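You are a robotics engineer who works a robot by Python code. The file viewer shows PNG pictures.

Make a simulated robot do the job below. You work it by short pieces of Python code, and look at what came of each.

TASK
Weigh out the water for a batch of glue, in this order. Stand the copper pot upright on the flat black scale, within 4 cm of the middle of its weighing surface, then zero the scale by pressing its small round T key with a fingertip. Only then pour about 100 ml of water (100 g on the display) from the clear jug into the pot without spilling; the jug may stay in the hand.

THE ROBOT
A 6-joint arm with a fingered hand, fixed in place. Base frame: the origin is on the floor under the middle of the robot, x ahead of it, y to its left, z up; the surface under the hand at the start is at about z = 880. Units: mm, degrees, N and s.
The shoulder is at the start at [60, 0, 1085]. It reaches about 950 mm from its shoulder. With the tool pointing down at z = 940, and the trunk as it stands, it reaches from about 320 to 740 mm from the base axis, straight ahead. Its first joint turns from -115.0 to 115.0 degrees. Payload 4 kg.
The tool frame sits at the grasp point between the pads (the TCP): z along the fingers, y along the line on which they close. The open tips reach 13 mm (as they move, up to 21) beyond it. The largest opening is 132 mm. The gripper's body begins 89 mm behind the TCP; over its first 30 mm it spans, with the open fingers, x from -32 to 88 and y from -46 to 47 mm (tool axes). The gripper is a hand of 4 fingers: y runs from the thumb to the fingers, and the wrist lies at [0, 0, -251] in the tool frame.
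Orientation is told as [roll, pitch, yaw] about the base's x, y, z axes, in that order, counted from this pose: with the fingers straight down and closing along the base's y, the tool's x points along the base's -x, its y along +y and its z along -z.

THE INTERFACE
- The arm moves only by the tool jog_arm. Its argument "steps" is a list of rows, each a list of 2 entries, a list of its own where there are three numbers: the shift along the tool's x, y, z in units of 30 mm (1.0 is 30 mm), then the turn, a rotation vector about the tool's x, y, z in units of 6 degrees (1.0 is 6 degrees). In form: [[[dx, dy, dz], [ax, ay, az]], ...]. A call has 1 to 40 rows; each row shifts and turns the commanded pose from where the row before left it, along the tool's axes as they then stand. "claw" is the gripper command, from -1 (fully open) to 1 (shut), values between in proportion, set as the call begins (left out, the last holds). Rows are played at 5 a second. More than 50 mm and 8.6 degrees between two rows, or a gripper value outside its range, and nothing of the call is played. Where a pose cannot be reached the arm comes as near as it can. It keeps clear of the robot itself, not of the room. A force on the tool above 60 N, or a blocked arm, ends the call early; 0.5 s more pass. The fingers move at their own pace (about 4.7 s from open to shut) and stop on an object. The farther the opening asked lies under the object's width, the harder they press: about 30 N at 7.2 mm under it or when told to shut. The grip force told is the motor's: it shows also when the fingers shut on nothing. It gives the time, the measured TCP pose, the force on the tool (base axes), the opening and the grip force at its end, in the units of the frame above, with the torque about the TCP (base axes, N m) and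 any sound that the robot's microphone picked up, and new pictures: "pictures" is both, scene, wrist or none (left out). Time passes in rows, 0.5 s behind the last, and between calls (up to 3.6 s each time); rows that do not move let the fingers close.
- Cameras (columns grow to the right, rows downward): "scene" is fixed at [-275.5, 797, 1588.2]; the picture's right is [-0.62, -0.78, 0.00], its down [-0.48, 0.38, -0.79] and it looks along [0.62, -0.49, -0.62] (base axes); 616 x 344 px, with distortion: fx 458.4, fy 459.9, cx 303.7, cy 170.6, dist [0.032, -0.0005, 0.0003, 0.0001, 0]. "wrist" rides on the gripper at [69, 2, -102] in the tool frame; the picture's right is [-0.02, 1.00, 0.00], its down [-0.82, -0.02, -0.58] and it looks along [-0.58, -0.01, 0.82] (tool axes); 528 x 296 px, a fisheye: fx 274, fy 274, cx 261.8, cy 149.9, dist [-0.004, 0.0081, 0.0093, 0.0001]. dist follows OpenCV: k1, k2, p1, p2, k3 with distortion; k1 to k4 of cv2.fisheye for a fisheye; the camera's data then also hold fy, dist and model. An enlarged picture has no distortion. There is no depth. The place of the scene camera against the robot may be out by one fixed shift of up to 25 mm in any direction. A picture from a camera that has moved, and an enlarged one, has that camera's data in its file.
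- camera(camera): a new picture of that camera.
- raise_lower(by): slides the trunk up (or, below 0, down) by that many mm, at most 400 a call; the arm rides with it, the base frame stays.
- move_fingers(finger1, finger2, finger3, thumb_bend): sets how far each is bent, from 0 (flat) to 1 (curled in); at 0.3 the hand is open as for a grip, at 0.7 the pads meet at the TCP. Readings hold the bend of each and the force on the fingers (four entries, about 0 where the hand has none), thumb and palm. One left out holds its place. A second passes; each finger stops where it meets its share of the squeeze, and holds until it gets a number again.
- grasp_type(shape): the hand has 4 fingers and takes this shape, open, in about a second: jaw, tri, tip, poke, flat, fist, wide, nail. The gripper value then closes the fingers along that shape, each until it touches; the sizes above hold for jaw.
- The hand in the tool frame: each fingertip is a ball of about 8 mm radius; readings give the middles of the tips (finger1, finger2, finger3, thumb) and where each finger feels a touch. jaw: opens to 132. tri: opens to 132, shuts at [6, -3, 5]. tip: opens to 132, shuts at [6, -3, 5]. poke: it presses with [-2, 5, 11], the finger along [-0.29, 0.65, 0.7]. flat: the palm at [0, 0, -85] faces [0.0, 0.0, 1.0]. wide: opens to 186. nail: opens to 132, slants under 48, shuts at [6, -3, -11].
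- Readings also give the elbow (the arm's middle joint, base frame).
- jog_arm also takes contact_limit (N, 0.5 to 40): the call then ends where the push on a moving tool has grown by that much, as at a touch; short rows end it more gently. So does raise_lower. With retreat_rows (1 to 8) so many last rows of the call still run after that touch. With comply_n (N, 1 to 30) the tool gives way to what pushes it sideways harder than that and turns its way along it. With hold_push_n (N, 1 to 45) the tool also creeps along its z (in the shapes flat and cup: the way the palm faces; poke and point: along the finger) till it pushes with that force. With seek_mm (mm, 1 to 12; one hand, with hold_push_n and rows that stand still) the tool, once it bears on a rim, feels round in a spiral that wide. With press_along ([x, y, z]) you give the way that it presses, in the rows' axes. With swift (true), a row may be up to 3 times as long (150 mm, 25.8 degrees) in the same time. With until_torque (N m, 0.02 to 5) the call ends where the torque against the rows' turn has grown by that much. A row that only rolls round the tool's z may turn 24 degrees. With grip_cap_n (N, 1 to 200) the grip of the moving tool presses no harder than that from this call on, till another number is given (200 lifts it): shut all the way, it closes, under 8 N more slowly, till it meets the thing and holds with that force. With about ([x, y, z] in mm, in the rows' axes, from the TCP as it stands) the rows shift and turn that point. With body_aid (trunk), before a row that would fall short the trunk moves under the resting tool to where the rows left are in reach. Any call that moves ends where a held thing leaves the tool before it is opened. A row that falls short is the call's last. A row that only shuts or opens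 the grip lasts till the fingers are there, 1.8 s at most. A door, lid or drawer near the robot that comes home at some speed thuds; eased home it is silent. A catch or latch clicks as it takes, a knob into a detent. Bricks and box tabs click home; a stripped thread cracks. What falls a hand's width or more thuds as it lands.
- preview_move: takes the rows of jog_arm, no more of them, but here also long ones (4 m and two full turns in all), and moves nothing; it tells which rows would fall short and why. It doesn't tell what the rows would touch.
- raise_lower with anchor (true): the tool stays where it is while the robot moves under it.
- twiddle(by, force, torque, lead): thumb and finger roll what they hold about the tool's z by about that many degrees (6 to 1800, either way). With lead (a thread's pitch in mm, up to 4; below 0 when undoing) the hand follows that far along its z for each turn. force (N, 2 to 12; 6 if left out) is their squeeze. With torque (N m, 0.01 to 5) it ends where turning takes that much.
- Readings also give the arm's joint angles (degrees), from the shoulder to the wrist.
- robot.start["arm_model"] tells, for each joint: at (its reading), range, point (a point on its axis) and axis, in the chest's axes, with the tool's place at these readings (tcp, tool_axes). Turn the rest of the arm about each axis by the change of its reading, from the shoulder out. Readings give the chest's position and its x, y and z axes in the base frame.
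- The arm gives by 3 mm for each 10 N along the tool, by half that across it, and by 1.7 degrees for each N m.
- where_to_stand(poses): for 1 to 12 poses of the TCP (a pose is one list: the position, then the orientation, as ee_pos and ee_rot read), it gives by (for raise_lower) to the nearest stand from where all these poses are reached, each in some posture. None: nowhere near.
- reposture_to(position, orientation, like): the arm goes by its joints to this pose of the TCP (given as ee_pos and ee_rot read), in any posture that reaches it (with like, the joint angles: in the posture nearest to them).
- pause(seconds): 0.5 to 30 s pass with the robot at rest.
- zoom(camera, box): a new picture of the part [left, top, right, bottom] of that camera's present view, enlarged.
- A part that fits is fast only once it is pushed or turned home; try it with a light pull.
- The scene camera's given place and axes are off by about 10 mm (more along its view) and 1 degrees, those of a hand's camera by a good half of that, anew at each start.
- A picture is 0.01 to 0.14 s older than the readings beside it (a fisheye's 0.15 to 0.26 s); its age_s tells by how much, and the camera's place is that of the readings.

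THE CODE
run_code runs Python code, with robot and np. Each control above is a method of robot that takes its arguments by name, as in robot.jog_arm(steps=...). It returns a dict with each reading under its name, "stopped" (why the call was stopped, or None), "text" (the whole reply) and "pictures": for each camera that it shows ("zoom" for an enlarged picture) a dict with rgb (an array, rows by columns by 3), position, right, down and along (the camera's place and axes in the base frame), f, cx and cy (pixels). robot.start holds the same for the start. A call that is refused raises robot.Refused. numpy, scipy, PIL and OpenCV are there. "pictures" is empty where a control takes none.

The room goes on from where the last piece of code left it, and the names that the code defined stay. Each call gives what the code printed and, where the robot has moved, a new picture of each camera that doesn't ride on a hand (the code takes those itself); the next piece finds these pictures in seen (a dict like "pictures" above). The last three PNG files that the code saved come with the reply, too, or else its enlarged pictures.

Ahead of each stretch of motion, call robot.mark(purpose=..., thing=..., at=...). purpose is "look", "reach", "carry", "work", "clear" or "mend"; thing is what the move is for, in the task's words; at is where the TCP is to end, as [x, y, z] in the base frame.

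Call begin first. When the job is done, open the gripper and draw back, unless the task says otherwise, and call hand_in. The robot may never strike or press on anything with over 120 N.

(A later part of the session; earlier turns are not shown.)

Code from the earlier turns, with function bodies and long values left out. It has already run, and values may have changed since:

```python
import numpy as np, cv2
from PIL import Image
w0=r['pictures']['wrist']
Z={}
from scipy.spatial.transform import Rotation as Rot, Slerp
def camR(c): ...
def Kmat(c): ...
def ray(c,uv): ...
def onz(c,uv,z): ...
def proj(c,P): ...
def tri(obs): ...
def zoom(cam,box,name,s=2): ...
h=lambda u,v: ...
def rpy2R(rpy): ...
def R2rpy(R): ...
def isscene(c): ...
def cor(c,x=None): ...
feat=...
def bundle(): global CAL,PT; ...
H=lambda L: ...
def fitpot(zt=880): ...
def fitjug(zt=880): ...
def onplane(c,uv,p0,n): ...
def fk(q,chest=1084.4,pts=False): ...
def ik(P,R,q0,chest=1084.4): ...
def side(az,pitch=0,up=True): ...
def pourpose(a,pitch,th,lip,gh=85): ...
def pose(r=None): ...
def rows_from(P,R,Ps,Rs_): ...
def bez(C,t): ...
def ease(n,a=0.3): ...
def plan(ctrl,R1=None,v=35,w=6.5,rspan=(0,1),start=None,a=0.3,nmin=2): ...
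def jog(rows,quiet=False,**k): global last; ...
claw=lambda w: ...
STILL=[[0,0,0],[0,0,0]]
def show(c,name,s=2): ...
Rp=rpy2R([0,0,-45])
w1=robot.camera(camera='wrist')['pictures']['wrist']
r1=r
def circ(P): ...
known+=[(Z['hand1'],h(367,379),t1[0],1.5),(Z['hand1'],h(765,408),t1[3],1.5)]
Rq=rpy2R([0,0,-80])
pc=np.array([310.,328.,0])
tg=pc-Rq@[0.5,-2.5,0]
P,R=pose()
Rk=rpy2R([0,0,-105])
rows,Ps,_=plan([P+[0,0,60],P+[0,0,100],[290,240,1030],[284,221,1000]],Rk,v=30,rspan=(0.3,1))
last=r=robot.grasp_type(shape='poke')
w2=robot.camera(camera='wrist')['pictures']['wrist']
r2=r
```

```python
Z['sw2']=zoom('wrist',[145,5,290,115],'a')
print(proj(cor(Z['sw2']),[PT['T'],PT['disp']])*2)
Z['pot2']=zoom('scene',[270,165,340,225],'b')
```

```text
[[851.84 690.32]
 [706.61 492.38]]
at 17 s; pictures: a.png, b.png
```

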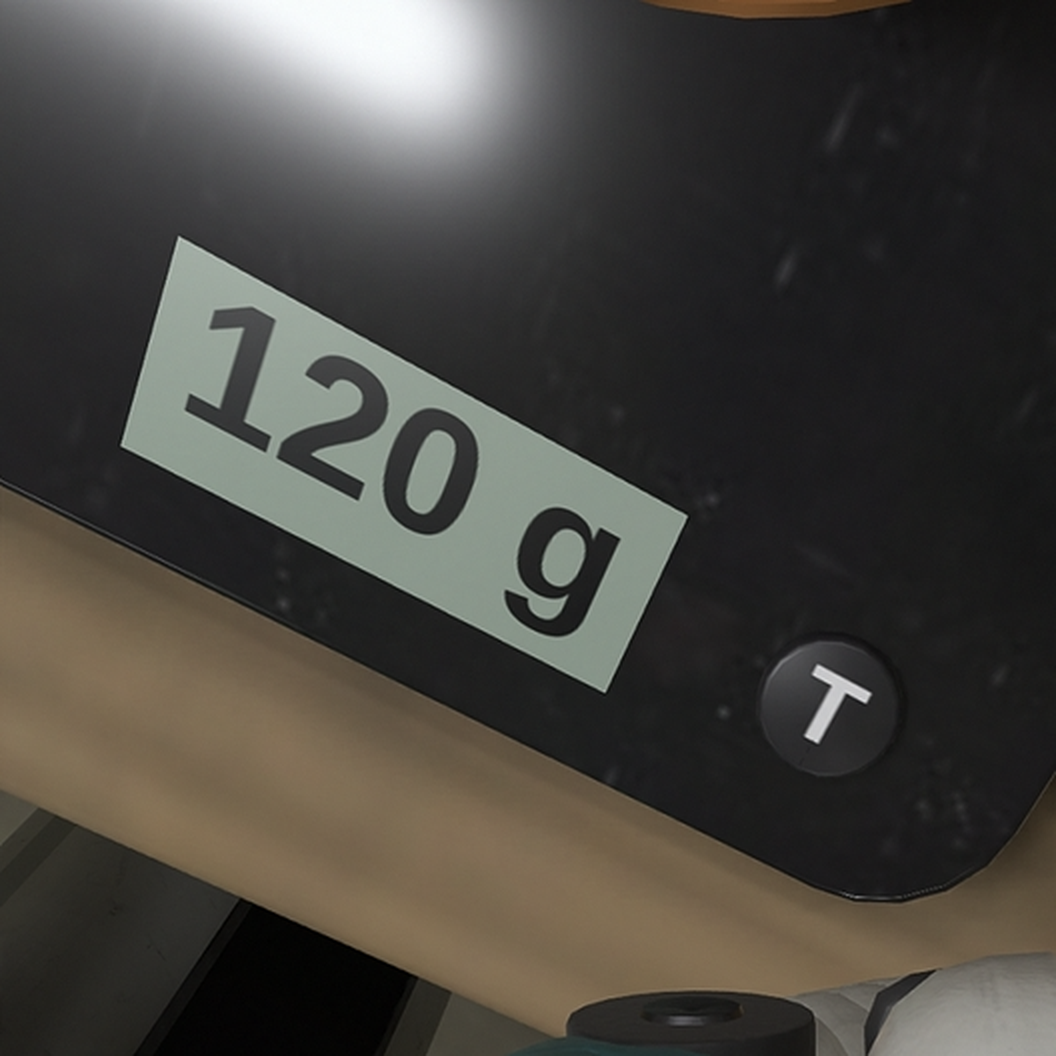

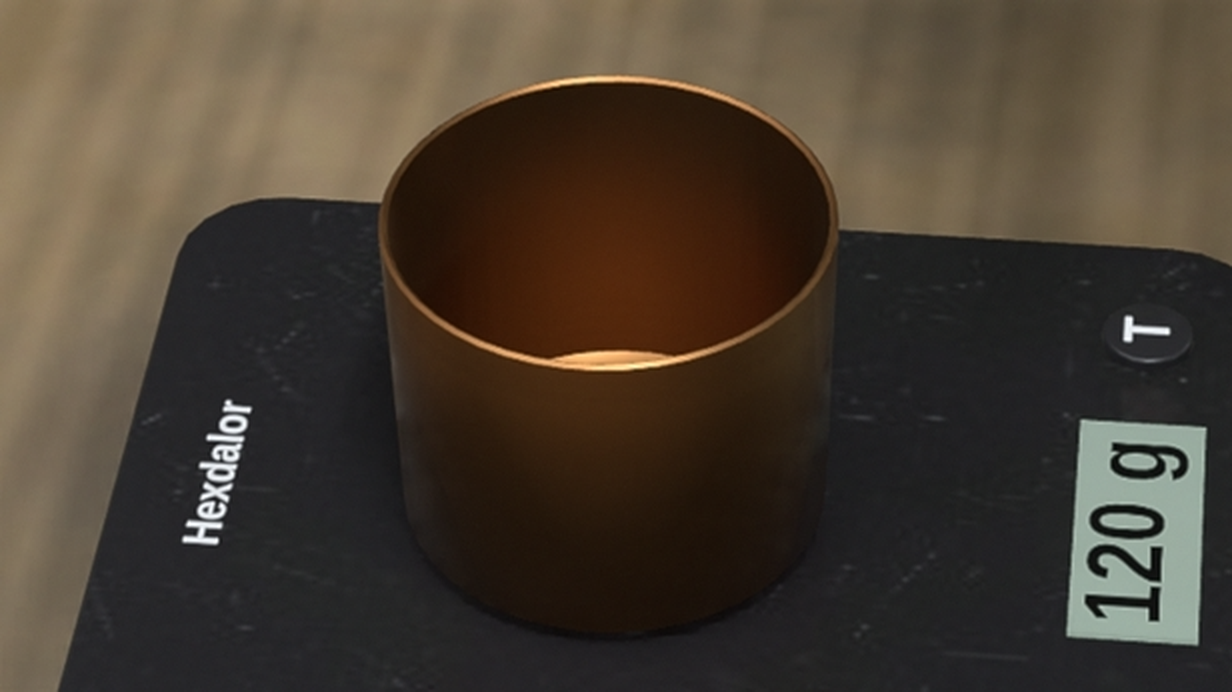

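```python
print(onz(cor(Z['sw2']),[h(829,708)],901),onz(Z['sw2'],[h(829,708)],901))
for c,rr in ((w0,robot.start),(w1,r1),(w2,r2)):
    P,R=pose(rr);print(R.T@(c['position']-P),(R.T@camR(c)).T.round(4).tolist())
feat['T'].append((Z['sw2'],h(829,708)))
feat['disp'].append((Z['sw2'],h(688,515)));feat['disp2'].append((Z['sw2'],h(606,693)));feat['disp3'].append((Z['sw2'],h(121,445)));feat['disp4'].append((Z['sw2'],h(178,236)))
bundle()
print([onz(cor(c),[uv],PT['T'][2])[0] for c,uv in feat['T']])
pr2=H([(379,222),(405,160),(480,103),(610,75),(720,95),(805,155),(839,225),(800,305),(720,355),(610,372),(500,352),(415,295)])
print(circ(onz(cor(Z['pot2']),pr2,PT['potc'][2]+18.5)))
```

```text
[[280.77 219.81 901.  ]] [[279.19 218.61 901.  ]]
[  69.22    0.14 -102.42] [[-0.0271, 0.9996, 0.0021], [-0.8163, -0.0208, -0.5773], [-0.5769, -0.0174, 0.8166]]
[  67.88    3.23 -102.2 ] [[-0.0243, 0.9997, 0.0007], [-0.8162, -0.0195, -0.5776], [-0.5773, -0.0146, 0.8163]]
[  69.34    2.47 -102.08] [[-0.0251, 0.9997, 0.0011], [-0.8157, -0.0199, -0.578], [-0.5778, -0.0154, 0.816]]
CAL [ 7.63  2.03  4.47  0.32 -0.52  1.07  1.91 -1.05 -2.52  0.18 -0.44  0.74] 
sd [2.07 1.97 1.19 0.13 0.13 0.06 0.85 0.64 0.56 0.12 0.17 0.06] cost 23.853943516671503 maxres 2.4175740333642275
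T [281.02 220.92 901.3 ] [0.41 0.51 0.8 ]
disp [271.88 246.81 898.91] [0.41 0.46 0.72]
H [355.37 399.56 898.72] [0.64 0.64 0.8 ]
1000a [ 430.46  672.76 1001.17] [0.99 0.75 1.07]
1000b [ 435.64  655.5  1001.18] [0.95 0.74 1.05]
p1 [377.29 800.03 905.61] [1.24 0.91 1.41]
p2 [326.29 715.32 904.76] [1.06 0.79 1.23]
R [360.13 789.16 905.66] [1.21 0.88 1.38]
o1 [ 857.83  413.75 1082.22] [2.69 1.13 1.74]
o2 [ 858.57  413.17 1001.22] [2.9  1.27 2.02]
kink [872.07 366.34 886.33] [3.53 1.58 2.69]
tc [1171.33   95.47  878.15] [7.31 3.28 3.56]
dot [905.4  116.38 952.69] [6.69 3.26 4.04]
dot2 [625.2  280.62 915.6 ] [2.03 1.24 2.05]
disp2 [254.88 229.73 898.83] [0.44 0.48 0.77]
disp3 [212.67 272.3  898.41] [0.43 0.35 0.66]
disp4 [229.76 289.2  898.48] [0.43 0.35 0.66]
potc [104.04 396.82 948.86] [0.81 0.83 1.87]
[array([280.76, 220.48, 901.3 ]), array([281.35, 221.31, 901.3 ]), array([281.02, 220.82, 901.3 ]), array([280.91, 220.92, 901.3 ])]
(array([312.39, 329.18,  41.88]), np.float64(1.5680719929786022))
at 17 s; pictures: none, as the robot has not moved
```

```python
K=PT['T'].copy();tb=np.array([1.5,1.2,4.8])
robot.mark(purpose='reach',thing='T key of the scale',at=[281,220,922])
tg=K+[0,0,8+8]-Rk@tb
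rows,_,_=plan([tg+[0,0,30],tg],Rk,v=20)
r=jog(rows,quiet=True);print(r['ee_pos'],r['ee_rot'],r['fingertips'],r['stopped'])
assert r['stopped'] is None
tb=np.array(r['fingertips'][3]);P,R=pose()
T=K+[0,0,8-8]-R@tb;print('tip',P+R@tb,'goal',T)
robot.mark(purpose='work',thing='T key of the scale',at=[float(T[0]),float(T[1]),910])
Ps=[np.r_[P[:2]+(T[:2]-P[:2])*min(1,(i+1)/3),P[2]+(T[2]-P[2])*(i+1)/10] for i in range(10)]
Ps+=[Ps[-1]+[0,0,d] for d in (6,18,30)]
r=jog(rows_from(P,R,Ps,[R]*13),contact_limit=5,retreat_rows=3)
_=zoom('scene',[270,150,390,240],'b')
```

```text
[281.1, 218.3, 922.4] [0.3, 0.0, -105.0] [[17.5, 10.5, -32.8], [-17.8, 11.0, -33.5], [-18.0, -11.1, -32.9], [-0.1, -0.1, 4.9]] None
tip [281.   218.22 917.5 ] goal [281.11 221.   906.2 ]
time: 22.1
ee_pos: [280.5, 222.0, 944.6]
ee_rot: [0.3, 0.0, -105.0]
ft_force: [-0.1, -0.5, -0.9]
ft_torque: [-0.01, 0.01, 0.02]
opening: 0.2
finger_force: 0.1
shape: poke
bend: [0.8, 0.81, 0.81, 0.31]
finger forces: [0.0, 0.0, 0.0, 0.0, 0.0, 0.0]
fingertips: [[17.5, 10.5, -32.8], [-17.8, 11.0, -33.5], [-18.0, -11.1, -32.9], [0.8, -0.1, 5.5]]
joint angles: [-45.5, 16.6, 0.0, 137.2, -0.8, 26.1, 61.2]
elbow: [163.5, 105.5, 1447.2]
joints allow a turn about the tool's z of: [110.0, -230.0]
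a touch in row 8; it went on from row 11
trunk travel left (down, up): [-792.0, 198.0]
chest position: [-0.7, -0.8, 1084.4]
chest axes: [[1.0, 0.0, -0.0001], [0.0, 1.0, -0.0001], [0.0001, 0.0001, 1.0]]
heard: click
at 22 s; pictures: scene, b.png
```

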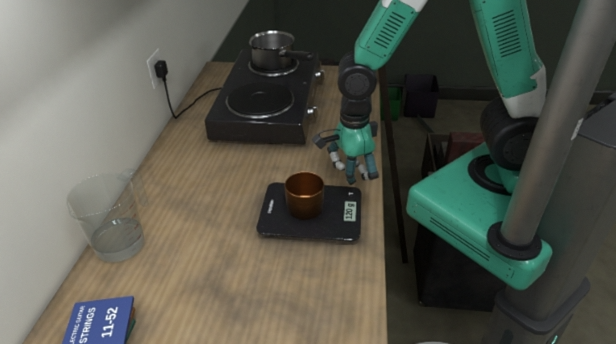

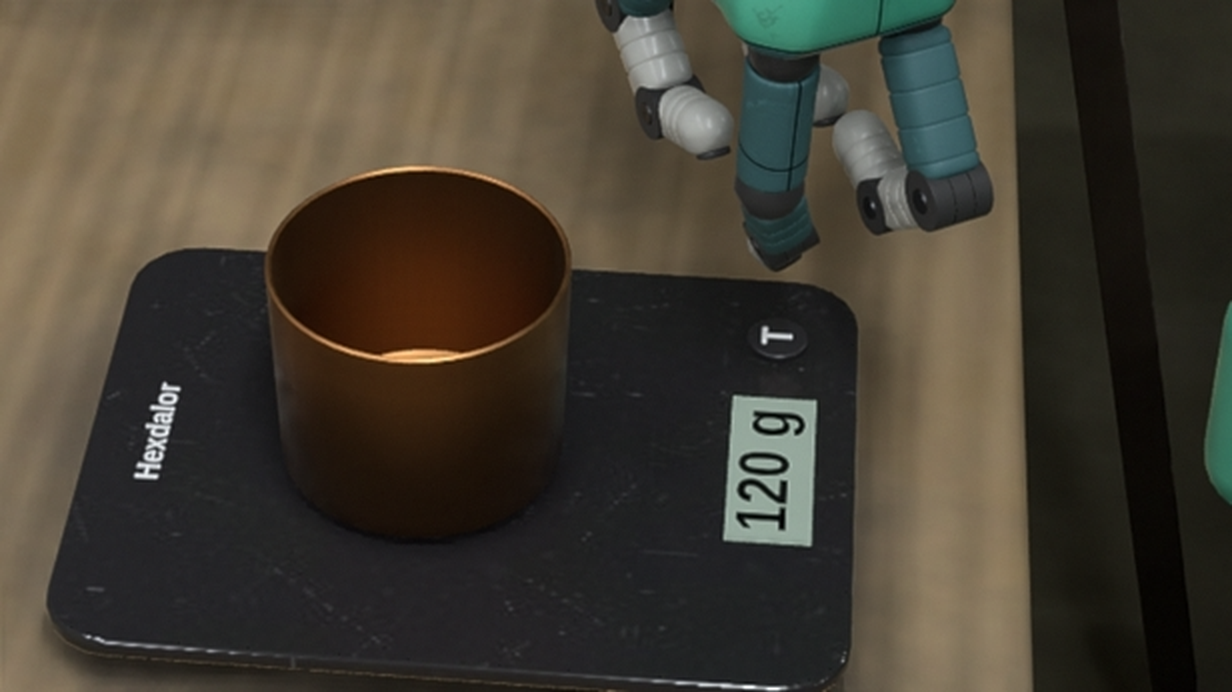

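```python
last=r=robot.pause(seconds=1.0);print(r['text'])
_=zoom('scene',[270,150,390,240],'b',1)
```

```text
time: 23.1
ee_pos: [280.3, 221.9, 944.4]
ee_rot: [0.3, 0.0, -105.0]
ft_force: [0.3, -0.5, -0.2]
mean force: [-0.19, 0.01, 0.11]
ft_torque: [0.0, 0.01, -0.01]
opening: 0.2
finger_force: 0.1
shape: poke
bend: [0.8, 0.81, 0.81, 0.31]
finger forces: [0.0, 0.0, 0.0, 0.1, 0.0, 0.0]
fingertips: [[17.5, 10.5, -32.8], [-17.8, 11.0, -33.5], [-18.0, -11.1, -32.9], [0.8, -0.1, 5.5]]
joint angles: [-45.5, 16.6, 0.0, 137.2, -0.8, 26.1, 61.3]
elbow: [163.5, 105.5, 1447.2]
trunk travel left (down, up): [-792.0, 198.0]
chest position: [-0.8, -0.9, 1084.4]
chest axes: [[1.0, 0.0, 0.0], [0.0, 1.0, 0.0], [0.0, 0.0, 1.0]]
at 23 s; pictures: scene, b.png
```

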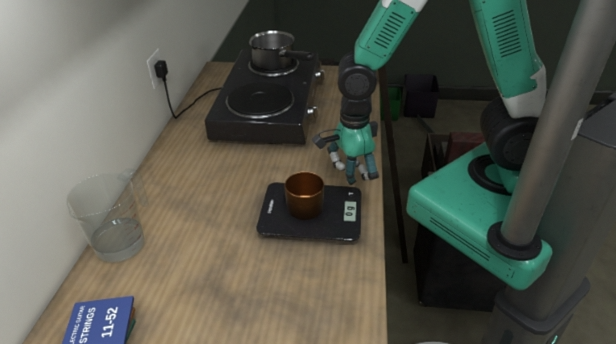

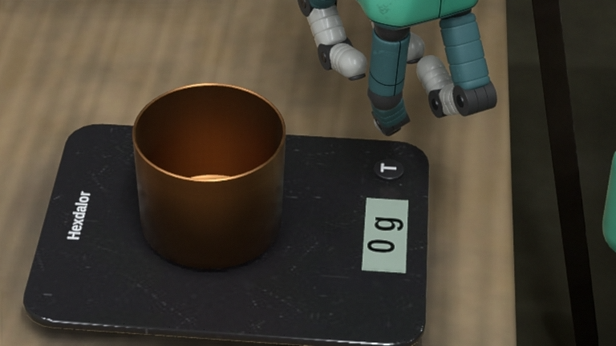

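```python
jug=fitjug()
sp=tri([(cor(Z['jug2']),h(205,595)),(cor(Z['jugw']),h(819,553))]);print(sp,np.degrees(np.arctan2(*(sp[0][:2]-jug[:2])[::-1])),np.linalg.norm(sp[0][:2]-jug[:2]))
sp2=onz(cor(Z['jug2']),H([(205,595)]),jug[3])[0];print(np.degrees(np.arctan2(*(sp2[:2]-jug[:2])[::-1])))
# held volume against tilt
gx,gy,gz=np.meshgrid(np.arange(-60,60,1.)+.5,np.arange(-60,60,1.)+.5,np.arange(3,146,1.)+.5,indexing='ij')
ins=np.hypot(gx,gy)<47.2+(58-47.2)*(gz-3)/143;vx,vz=gx[ins],gz[ins]
print('V now',(vz<jug[5]-880).sum()/1000,'V at 1000 mark',(vz<121.2).sum()/1000)
for th in range(56,84,2):
    t=np.radians(th);hh=-vx*np.sin(t)+vz*np.cos(t)
    print(th,[(hh<-rl*np.sin(t)+hl*np.cos(t)).sum()//1000 for rl,hl in ((58,146),(70,146),(56,120))])
Rg=side(31,10);G=np.r_[jug[:2],955];pre=G-Rg[:,2]*125
qa=np.array(last['joint angles']);qb,e=ik(pre,Rg,[-69,60,0,85,50,-50,55]);print(qb,e,ik(G,Rg,qb))
for t in np.linspace(0,1,11):
    p,R_,L=fk(qa+(qb-qa)*t,pts=True);print(round(t,1),p.round(),R_[:,2],L[5].round())
```

```text
jug [ 487.4   681.98   59.86 1025.2    49.47  911.69   49.56] [ 0.02  0.07 -0.41 -0.39  0.01 -0.11 -0.31 -1.15  0.06  0.66  0.48  0.26 -0.53 -0.02  0.19 -0.14 -0.28  0.48  0.7   0.35  0.06  0.15 -0.1  -0.3  -0.59 -0.62
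  0.02  0.75  0.68 -0.15  0.48 -0.47  0.45  0.01 -0.49 -0.15  0.28  0.8  -0.28 -0.51  0.34 -0.08 -0.25]
(array([ 450.86,  744.42, 1024.09]), [2.274480262861884, 2.274480262861925]) 120.33776634341459 72.35054551696581
118.62104216893256
V now 212.552 V at 1000 mark 991.728
56 [np.int64(474), np.int64(338), np.int64(302)]
58 [np.int64(428), np.int64(293), np.int64(271)]
60 [np.int64(383), np.int64(250), np.int64(240)]
62 [np.int64(339), np.int64(210), np.int64(212)]
64 [np.int64(297), np.int64(173), np.int64(185)]
66 [np.int64(257), np.int64(138), np.int64(159)]
68 [np.int64(219), np.int64(107), np.int64(135)]
70 [np.int64(183), np.int64(79), np.int64(112)]
72 [np.int64(149), np.int64(54), np.int64(91)]
74 [np.int64(118), np.int64(34), np.int64(72)]
76 [np.int64(90), np.int64(17), np.int64(55)]
78 [np.int64(63), np.int64(5), np.int64(38)]
80 [np.int64(40), np.int64(0), np.int64(24)]
82 [np.int64(21), np.int64(0), np.int64(13)]
[-77.41  55.24   0.    99.55  52.86 -63.49  69.83] 3.5290968432705455e-13 (array([-68.79,  66.72,   0.  ,  73.18,  51.31, -50.65,  59.31]), np.float64(3.750538606041141e-13))
0.0 [281. 223. 943.] [ 0.01 -0.   -1.  ] [ 279.  223. 1194.]
0.1 [304. 286. 935.] [ 0.09  0.13 -0.99] [ 282.  253. 1183.]
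0.2 [325. 348. 932.] [ 0.17  0.26 -0.95] [ 282.  283. 1171.]
0.3 [344. 405. 932.] [ 0.26  0.37 -0.89] [ 279.  313. 1157.]
0.4 [360. 457. 935.] [ 0.35  0.45 -0.82] [ 272.  342. 1141.]
0.5 [374. 503. 941.] [ 0.44  0.52 -0.73] [ 262.  371. 1124.]
0.6 [384. 541. 948.] [ 0.54  0.57 -0.63] [ 249.  399. 1106.]
0.7 [390. 572. 956.] [ 0.62  0.58 -0.52] [ 233.  425. 1086.]
0.8 [392. 595. 963.] [ 0.71  0.58 -0.41] [ 215.  449. 1065.]
0.9 [389. 611. 970.] [ 0.78  0.55 -0.29] [ 193.  471. 1043.]
1.0 [382. 619. 977.] [ 0.84  0.51 -0.17] [ 170.  491. 1020.]
at 23 s; pictures: none, as the robot has not moved
```

```python
Rg=side(30,10);pre=G-Rg[:,2]*130
qb,e=ik(pre,Rg,qb)
pa,Ra=fk(qa)
q1,_=ik(pa+[0,0,190],Ra,qa)
q2,_=ik(pre-Rg[:,2]*70+[0,0,70],side(32,30),qb)
tt=np.linspace(0,1,300);Q=bez([qa,q1,q2,qb],tt)
F=[fk(q) for q in Q]
ds=[np.hypot(np.linalg.norm(F[i+1][0]-F[i][0])/42,np.degrees(Rot.from_matrix(F[i][1].T@F[i+1][1]).magnitude())/8) for i in range(299)]
s=np.r_[0,np.cumsum(ds)];n=int(s[-1]*1.25)+1
ts=np.interp(ease(n,0.2)*s[-1],s,tt);Qs=bez([qa,q1,q2,qb],ts)
FF=[fk(q,pts=True) for q in Qs]
for q,(p,R_,L) in zip(Qs,FF): print(q.round(),p.round(),L[5].round())
rowsJ=rows_from(pa,Ra,[f[0] for f in FF],[f[1] for f in FF])
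A=np.array(rowsJ);print(n,np.linalg.norm(A[:,0],axis=1).max()*30,np.linalg.norm(A[:,1],axis=1).max()*6)
print(robot.preview_move(steps=rowsJ+[[[0,0,130/30],[0,0,0]]])['text'])
```

```text
[-46.  16.   0. 137.  -1.  27.  61.] [282. 224. 947.] [ 280.  224. 1198.]
[-46.  15.   0. 135.  -0.  30.  61.] [285. 229. 961.] [ 283.  228. 1212.]
[-46.  13.   0. 132.   1.  33.  61.] [290. 244. 981.] [ 286.  236. 1232.]
[-47.  12.   0. 129.   4.  35.  60.] [ 294.  269. 1000.] [ 287.  247. 1250.]
[-49.  11.   0. 126.   7.  34.  59.] [ 296.  299. 1014.] [ 286.  259. 1262.]
[-51.  12.   0. 124.  11.  32.  59.] [ 298.  329. 1026.] [ 284.  272. 1270.]
[-52.  12.   0. 122.  14.  30.  58.] [ 300.  359. 1035.] [ 281.  284. 1274.]
[-54.  13.   0. 120.  18.  27.  57.] [ 302.  390. 1044.] [ 278.  298. 1276.]
[-56.  14.   0. 119.  22.  23.  57.] [ 304.  420. 1052.] [ 274.  311. 1276.]
[-57.  16.   0. 117.  26.  19.  56.] [ 306.  450. 1059.] [ 269.  326. 1274.]
[-59.  17.   0. 115.  30.  14.  55.] [ 309.  480. 1065.] [ 263.  342. 1269.]
[-61.  19.   0. 114.  34.   9.  55.] [ 313.  508. 1069.] [ 256.  358. 1263.]
[-63.  22.   0. 112.  38.   3.  55.] [ 319.  536. 1072.] [ 248.  376. 1253.]
[-66.  24.   0. 111.  43.  -4.  54.] [ 325.  560. 1072.] [ 238.  395. 1240.]
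[-68.  27.   0. 109.  47. -12.  54.] [ 333.  581. 1069.] [ 226.  414. 1222.]
[-71.  31.   0. 107.  52. -20.  54.] [ 342.  597. 1061.] [ 213.  433. 1201.]
[-73.  35.   0. 106.  55. -29.  55.] [ 351.  607. 1050.] [ 199.  452. 1176.]
[-75.  39.   0. 104.  58. -38.  57.] [ 359.  612. 1036.] [ 185.  467. 1146.]
[-77.  44.   0. 103.  60. -47.  59.] [ 365.  612. 1020.] [ 172.  481. 1113.]
[-78.  48.   0. 101.  60. -55.  62.] [ 370.  612. 1003.] [ 163.  490. 1076.]
[-78.  52.   0. 100.  58. -61.  66.] [374. 614. 989.] [ 161.  493. 1044.]
[-78.  55.   0.  99.  56. -63.  68.] [376. 617. 980.] [ 162.  494. 1026.]
[-78.  55.   0.  99.  55. -64.  69.] [377. 618. 978.] [ 162.  494. 1021.]
23 32.9798445349497 6.7906522793368005
every row is in reach
fingertips at the last pose, as now bent (base frame): [[469.0, 657.0, 979.0], [464.0, 654.0, 944.0], [453.0, 673.0, 944.0], [494.0, 684.0, 956.0]]
at 23 s; pictures: scene
```

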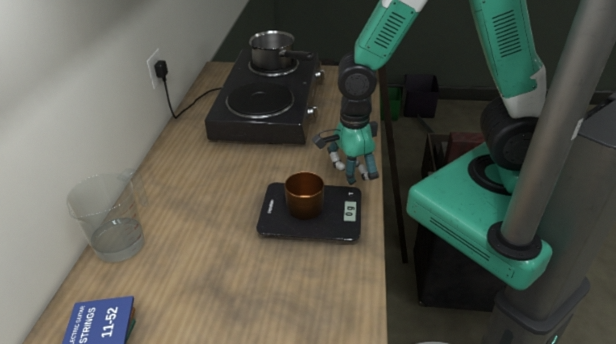

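```python
q1,_=ik(pa+[0,0,240],Ra,qa)
Q=bez([qa,q1,q2,qb],tt);F=[fk(q) for q in Q]
ds=[np.hypot(np.linalg.norm(F[i+1][0]-F[i][0])/44,np.degrees(Rot.from_matrix(F[i][1].T@F[i+1][1]).magnitude())/8.3) for i in range(299)]
s=np.r_[0,np.cumsum(ds)];n=int(s[-1]*1.25)+1
Qs=bez([qa,q1,q2,qb],np.interp(ease(n,0.2)*s[-1],s,tt));FF=[fk(q) for q in Qs]
rowsJ=rows_from(pa,Ra,[f[0] for f in FF],[f[1] for f in FF])
pv=robot.preview_move(steps=rowsJ)['text'];print(n,pv);assert 'every row is in reach' in pv
robot.mark(purpose='reach',thing='clear jug',at=G.tolist())
last=robot.grasp_type(shape='jaw');print(last['opening'],last['stopped'])
r=jog(rowsJ,claw=-1);r3=r
w3=robot.camera(camera='wrist')['pictures']['wrist'];show(w3,'a')
Z['hand3']=zoom('scene',[50,150,270,300],'b')
```

```text
23 every row is in reach
fingertips at the last pose, as now bent (base frame): [[358.0, 593.0, 1002.0], [353.0, 590.0, 966.0], [342.0, 609.0, 966.0], [383.0, 620.0, 978.0]]
130.1 None
time: 29.0
ee_pos: [376.5, 618.3, 978.4]
ee_rot: [-0.7, 80.0, -150.7]
ft_force: [-0.4, 0.1, 0.5]
ft_torque: [0.0, -0.02, -0.01]
opening: 130.4
finger_force: 0.0
shape: jaw
bend: [0.3, 0.3, 0.3, 0.31]
finger forces: [0.0, 0.0, 0.0, 0.1, 0.1, 0.0]
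fingertips: [[17.0, 74.0, 5.3], [-17.7, 74.4, 5.3], [-17.9, -73.9, 4.7], [18.0, -74.0, 5.1]]
joint angles: [-78.2, 55.1, 0.0, 99.2, 55.0, -63.8, 69.0]
elbow: [128.3, 332.3, 1277.1]
joints allow a turn about the tool's z of: [100.0, -240.0]
trunk travel left (down, up): [-792.0, 198.0]
chest position: [-0.7, -1.0, 1084.4]
chest axes: [[1.0, 0.0, -0.0001], [0.0, 1.0, 0.0001], [0.0001, -0.0001, 1.0]]
at 29 s; pictures: scene, a.png, b.png
```

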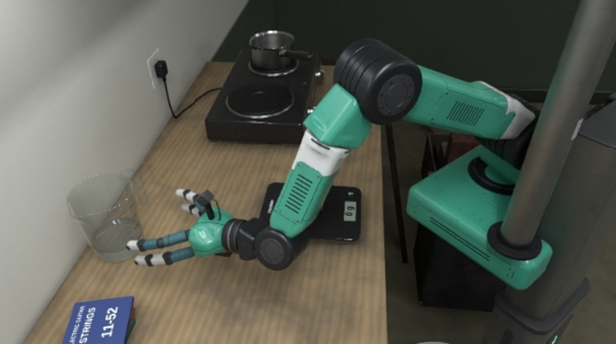

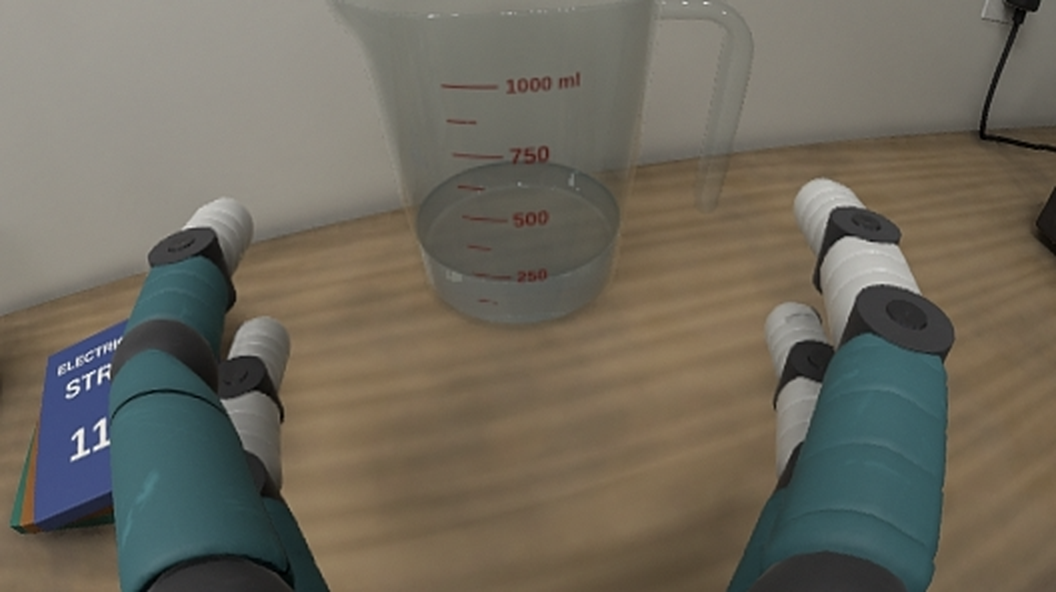

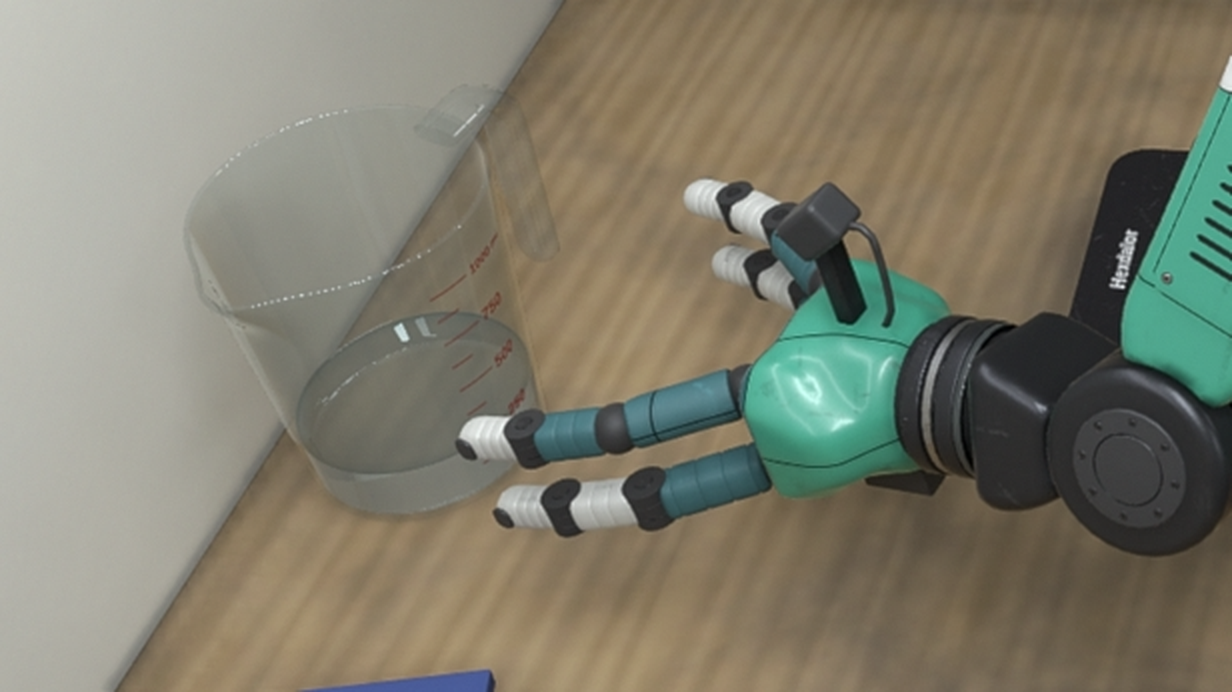

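```python
Z['j4']=zoom('wrist',[150,0,390,175],'a')
c=cor(Z['j4']);im=cv2.resize(Z['j4']['rgb'],None,fx=2,fy=2,interpolation=cv2.INTER_CUBIC)
g=im.astype(float);g=np.clip((g-cv2.GaussianBlur(g,(0,0),12))*6+128,0,255).astype(np.uint8)
ph=np.radians(np.arange(0,360,6))
for rr,zz in ((jug[2],jug[3]),(jug[4],881),(jug[6],jug[5])):
    for u,v in proj(c,np.c_[jug[0]+rr*np.cos(ph),jug[1]+rr*np.sin(ph),0*ph+zz])*2+.5: cv2.circle(g,(int(round(u)),int(round(v))),1,(0,255,0),-1)
Image.fromarray(g).save('b.png')
print(proj(c,[PT['1000a'],PT['1000b'],sp[0]])*2)
```

```text
[[340.67 386.46]
 [448.36 392.29]
 [ 69.84 154.49]]
at 29 s; pictures: a.png, b.png
```

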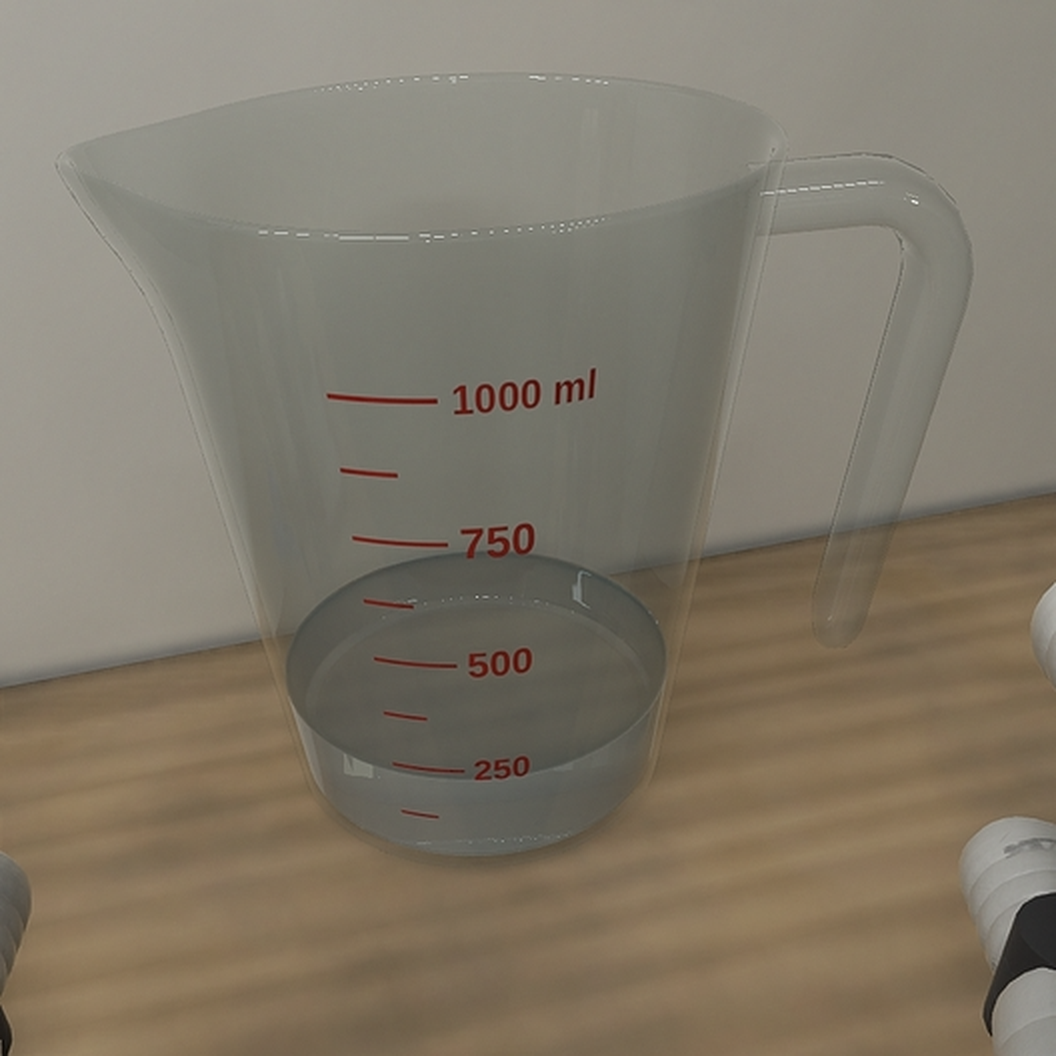

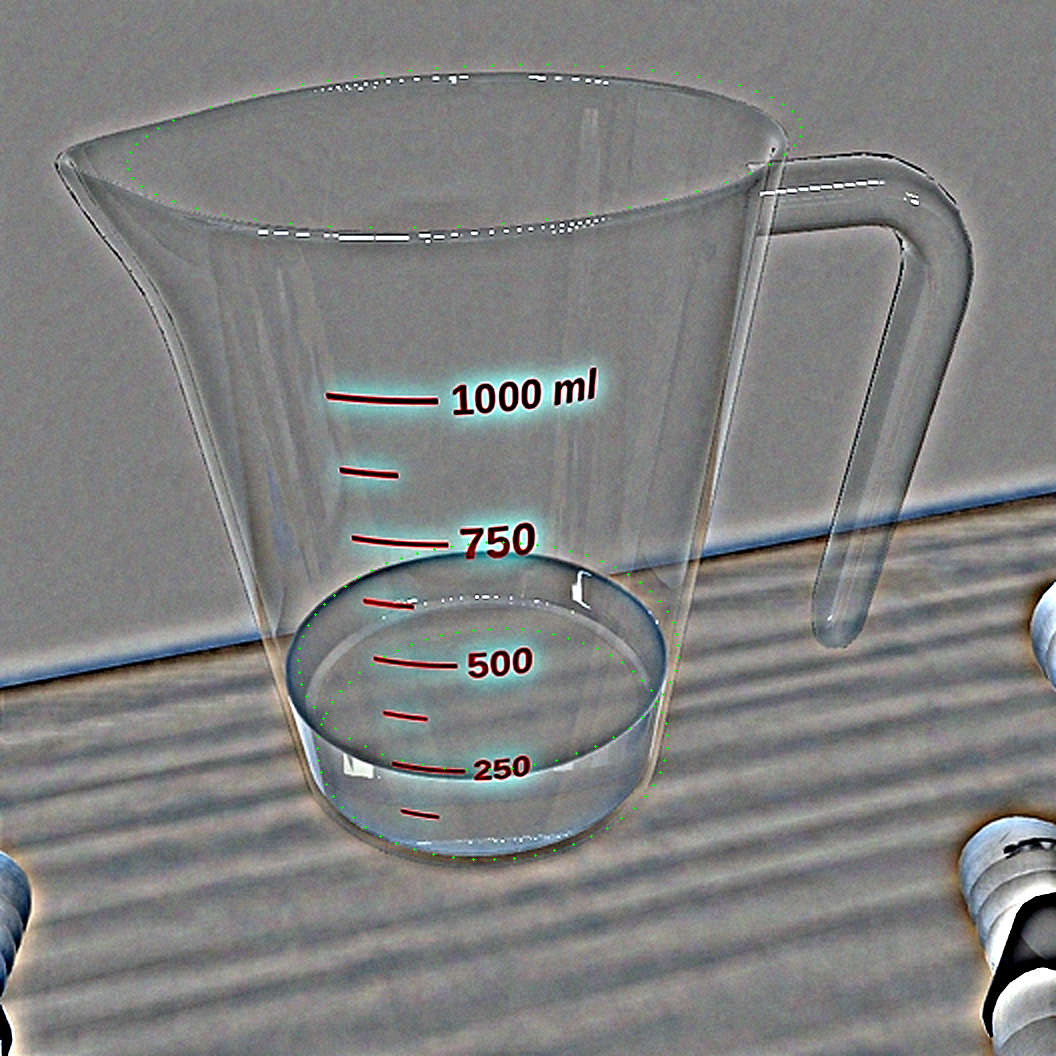

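```python
feat['1000a'].append((Z['j4'],h(328,396)));feat['1000b'].append((Z['j4'],h(437,401)))
feat['250b']=[(Z['j4'],h(464,771)),(Z['jug3'],h(848,374)),(Z['wr'],h(720,202))]
feat['500a']=[(Z['j4'],h(375,659)),(Z['jug3'],h(727,310)),(Z['wr'],h(868,209))]
P,R=pose(r3);t3=np.array(r3['fingertips'])@R.T+P
known+=[(Z['hand3'],h(*uv),t3[i],1.5) for i,uv in enumerate([(703,197),(730,263),(517,507),(478,438)])]
bundle();jug=fitjug();c=cor(Z['j4'])
jw4=H([(286,668),(320,608),(400,565),(560,560),(630,595),(666,655),(640,720),(570,760),(440,777),(350,752),(303,712)])
jr4=H([(340,86),(450,73),(570,73),(690,88),(760,112),(789,143),(720,195),(600,222),(440,238),(340,238)])
print('water',circ(onz(c,jw4,jug[5])),'rim',[circ(onz(c,jr4,z)) for z in (1023,1024,1025,1026)])
spt=tri([(cor(Z['jug2']),h(205,595)),(cor(Z['jugw']),h(819,553)),(c,h(58,157))]);he=tri([(cor(Z['jug2']),h(1036,455)),(c,h(836,636))]);print(spt,he)
for p in (spt[0],he[0]): print(np.degrees(np.arctan2(*(p[:2]-jug[:2])[::-1])),np.linalg.norm(p[:2]-jug[:2]))
azs=np.degrees(np.arctan2(*(spt[0]-he[0])[1::-1]));print(azs)
u=np.array([np.cos(np.radians(azs)),np.sin(np.radians(azs)),0]);n_=np.array([-u[1],u[0],0]);J0=np.r_[jug[:2],880]
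for nm,L in dict(hin=[(903,262),(862,420),(820,590)],hout=[(972,275),(925,430),(875,595)],right=[(770,240),(727,430),(690,610),(655,780)],left=[(56,160),(100,235),(150,305),(175,370),(225,530),(270,670),(305,785)]).items():
    Pp=onplane(c,H(L),J0,n_)-J0;print(nm,np.c_[Pp@u,Pp[:,2]].round(1).tolist())
```

```text
CAL [11.55  0.47  2.97  0.17 -0.77  0.93  0.41 -1.91 -2.39  0.21 -0.08  0.67] 
sd [1.67 1.78 1.01 0.12 0.1  0.05 0.62 0.53 0.42 0.11 0.09 0.06] cost 40.516670108527826 maxres 3.156187164234274
T [280.91 221.64 900.56] [0.38 0.39 0.71]
disp [271.67 247.49 898.19] [0.39 0.34 0.62]
H [354.4  400.56 898.  ] [0.58 0.47 0.69]
1000a [ 428.38  674.51 1001.03] [0.64 0.47 0.49]
1000b [ 433.71  657.19 1001.15] [0.65 0.44 0.5 ]
p1 [374.29 801.85 906.07] [0.8  0.66 0.87]
p2 [323.69 716.76 904.96] [0.7  0.58 0.79]
R [357.17 790.88 906.1 ] [0.78 0.64 0.86]
o1 [ 859.39  416.53 1080.49] [2.59 0.72 1.53]
o2 [859.76 416.23 999.36] [2.83 0.78 1.8 ]
kink [872.98 369.72 884.24] [3.48 1.01 2.49]
tc [1172.35  100.45  875.96] [7.71 2.92 3.78]
dot [908.59 118.65 949.5 ] [6.75 2.99 3.99]
dot2 [625.54 282.63 913.95] [2.08 0.95 1.97]
disp2 [254.82 230.39 898.04] [0.41 0.41 0.71]
disp3 [212.48 272.76 897.58] [0.4  0.31 0.6 ]
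disp4 [229.47 289.72 897.72] [0.4  0.29 0.59]
potc [102.88 397.21 949.18] [0.72 0.76 1.77]
250b [439.16 660.26 915.86] [0.74 0.49 0.79]
500a [431.87 675.2  946.35] [0.67 0.49 0.67]
jug [ 485.43  684.12   60.11 1025.09   49.8   911.36   49.58] [-0.29 -0.16 -0.59 -0.56 -0.15 -0.24 -0.37 -1.13  0.07  0.58  0.3  -0.06 -0.21  0.29  0.39 -0.09 -0.35  0.63  0.94  0.66  0.33  0.09 -0.09 -0.25 -0.5  -0.53
  0.08  0.69  0.5  -0.06  0.57 -0.45  0.39 -0.07 -0.55 -0.13  0.34  0.85 -0.3  -0.56  0.28 -0.1  -0.2 ]
water (array([484.38, 683.27,  48.85]), np.float64(0.8168168788767147)) rim [(array([492.81, 688.12,  61.96]), np.float64(1.8168256297832812)), (array([488.53, 685.5 ,  60.57]), np.float64(1.7761216586778872)), (array([484.24, 682.89,  59.18]), np.float64(1.7354176871001314)), (array([479.95, 680.27,  57.79]), np.float64(1.6947137156916057))]
(array([ 448.73,  746.15, 1024.36]), [2.1325874020576396, 2.3075596085657644, 0.39602418477955026]) (array([539.69, 603.07, 907.4 ]), [1.2673273664111577, 1.2673273664111768])
120.61090118222994 72.07099155683873
-56.197387594898075 97.53602136978562
122.44642132836748
hin [[-89.9, 119.3], [-89.1, 86.9], [-88.6, 42.6]]
hout [[-104.9, 116.1], [-104.3, 83.7], [-103.4, 40.1]]
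right [[-62.1, 124.7], [-58.8, 86.4], [-55.6, 38.9], [-51.7, -21.1]]
left [[71.4, 144.5], [67.3, 132.0], [61.3, 119.2], [59.6, 106.3], [57.4, 69.3], [54.6, 28.1], [52.2, -14.1]]
at 29 s; pictures: none, as the robot has not moved
```

```python
JC=np.array([484.7,683.5,880.]);AZ=121.5
Rg=side(AZ-90,10);G=JC+[0,0,76]-3*Rg[:,2]
robot.mark(purpose='reach',thing='clear jug',at=G.tolist())
rows,Ps,_=plan([G-Rg[:,2]*100,G-Rg[:,2]*60,G],Rg,v=16,a=0.4)
print(len(rows))
r=jog(rows,claw=claw(126),pictures='wrist');show(r['pictures']['wrist'],'a')
_=zoom('scene',[50,150,230,290],'b')
```

```text
12
time: 31.8
ee_pos: [484.0, 681.3, 956.8]
ee_rot: [0.1, 79.8, -148.6]
ft_force: [-0.6, -0.2, 0.4]
ft_torque: [0.01, -0.01, 0.04]
opening: 126.6
finger_force: 0.0
shape: jaw
bend: [0.32, 0.32, 0.32, 0.32]
finger forces: [0.1, 0.0, 0.0, 0.0, 0.8, 0.0]
fingertips: [[17.9, 70.8, 6.3], [-17.3, 70.9, 5.5], [-18.0, -70.8, 6.5], [17.9, -72.6, 5.0]]
touch: [-, -, -, [18.4, -65.0, 3.5]]
joint angles: [-69.0, 66.2, 0.0, 74.1, 51.2, -50.7, 59.5]
elbow: [191.6, 347.6, 1207.9]
joints allow a turn about the tool's z of: [110.0, -230.0]
trunk travel left (down, up): [-792.0, 198.0]
chest position: [-0.9, -0.9, 1084.4]
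chest axes: [[1.0, 0.0, 0.0001], [0.0, 1.0, 0.0], [-0.0001, 0.0, 1.0]]
at 32 s; pictures: scene, a.png, b.png
```

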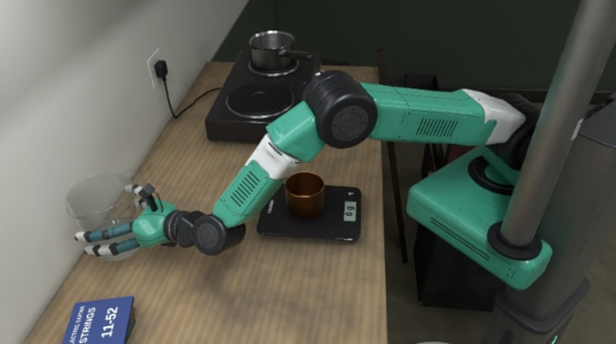

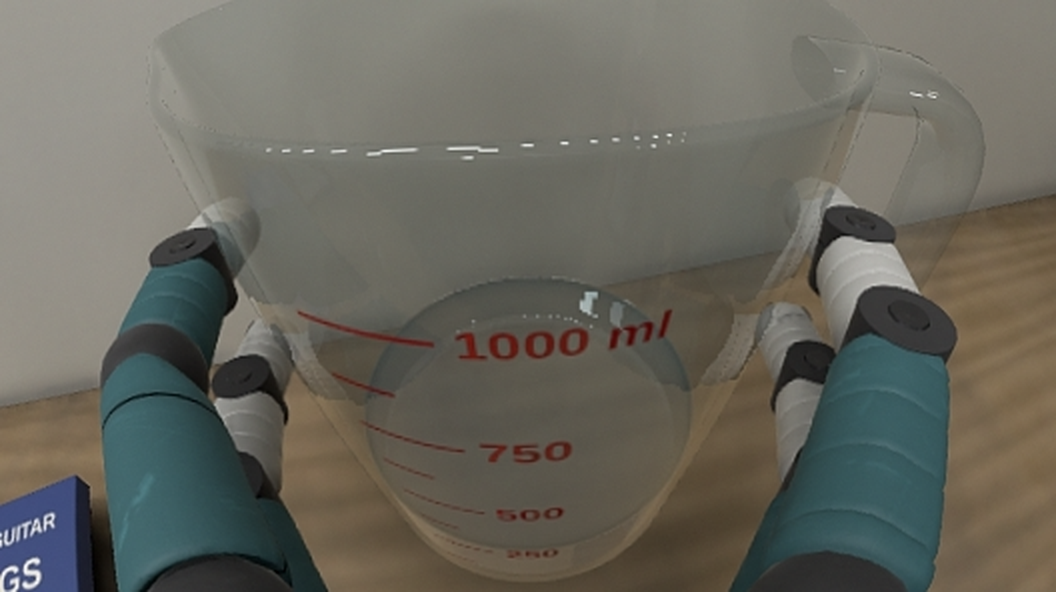

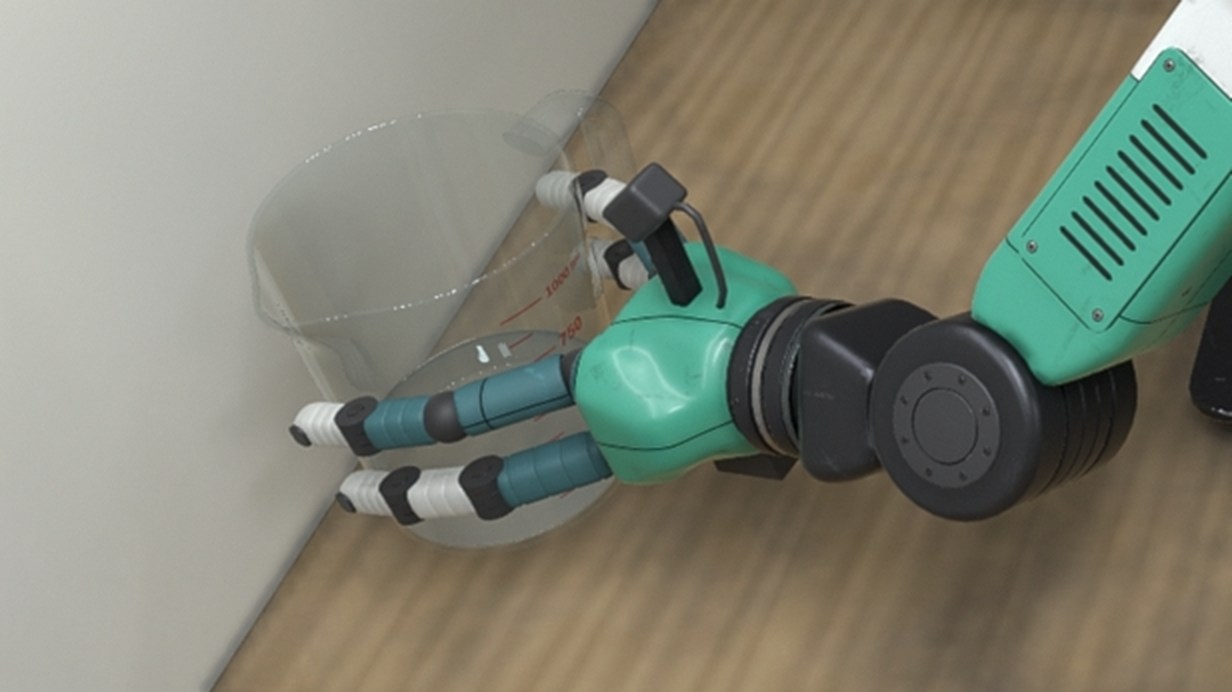

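```python
r=jog([STILL]*4,claw=claw(95),grip_cap_n=25,pictures='wrist');show(r['pictures']['wrist'],'a');r4=r
_=zoom('scene',[50,150,230,290],'b')
Z['j5']=zoom('wrist',[60,0,500,296],'c')
```

```text
time: 33.1
ee_pos: [483.9, 681.2, 956.6]
ee_rot: [0.3, 79.8, -148.4]
ft_force: [-0.4, 0.8, 0.1]
mean force: [-0.3, 0.38, 0.07]
ft_torque: [0.0, -0.01, -0.01]
opening: 113.5
finger_force: 25.3
shape: jaw
bend: [0.38, 0.39, 0.37, 0.34]
finger forces: [22.3, 21.0, 21.1, 0.0, 23.1, 0.0]
fingertips: [[18.1, 60.6, 5.8], [-17.9, 59.1, 6.5], [-17.8, -62.3, 5.6], [17.9, -68.3, 6.1]]
touch: [[19.3, 56.9, 3.8], [-18.5, 55.5, 5.0], [-18.6, -56.4, 7.0], [18.8, -62.4, 2.5]]
joint angles: [-69.1, 66.2, 0.0, 74.1, 51.2, -50.7, 59.5]
elbow: [191.6, 347.6, 1207.9]
joints allow a turn about the tool's z of: [110.0, -230.0]
trunk travel left (down, up): [-792.0, 198.0]
chest position: [-0.8, -0.8, 1084.4]
chest axes: [[1.0, 0.0, 0.0], [0.0, 1.0, -0.0001], [0.0, 0.0001, 1.0]]
at 33 s; pictures: scene, a.png, b.png, c.png
```

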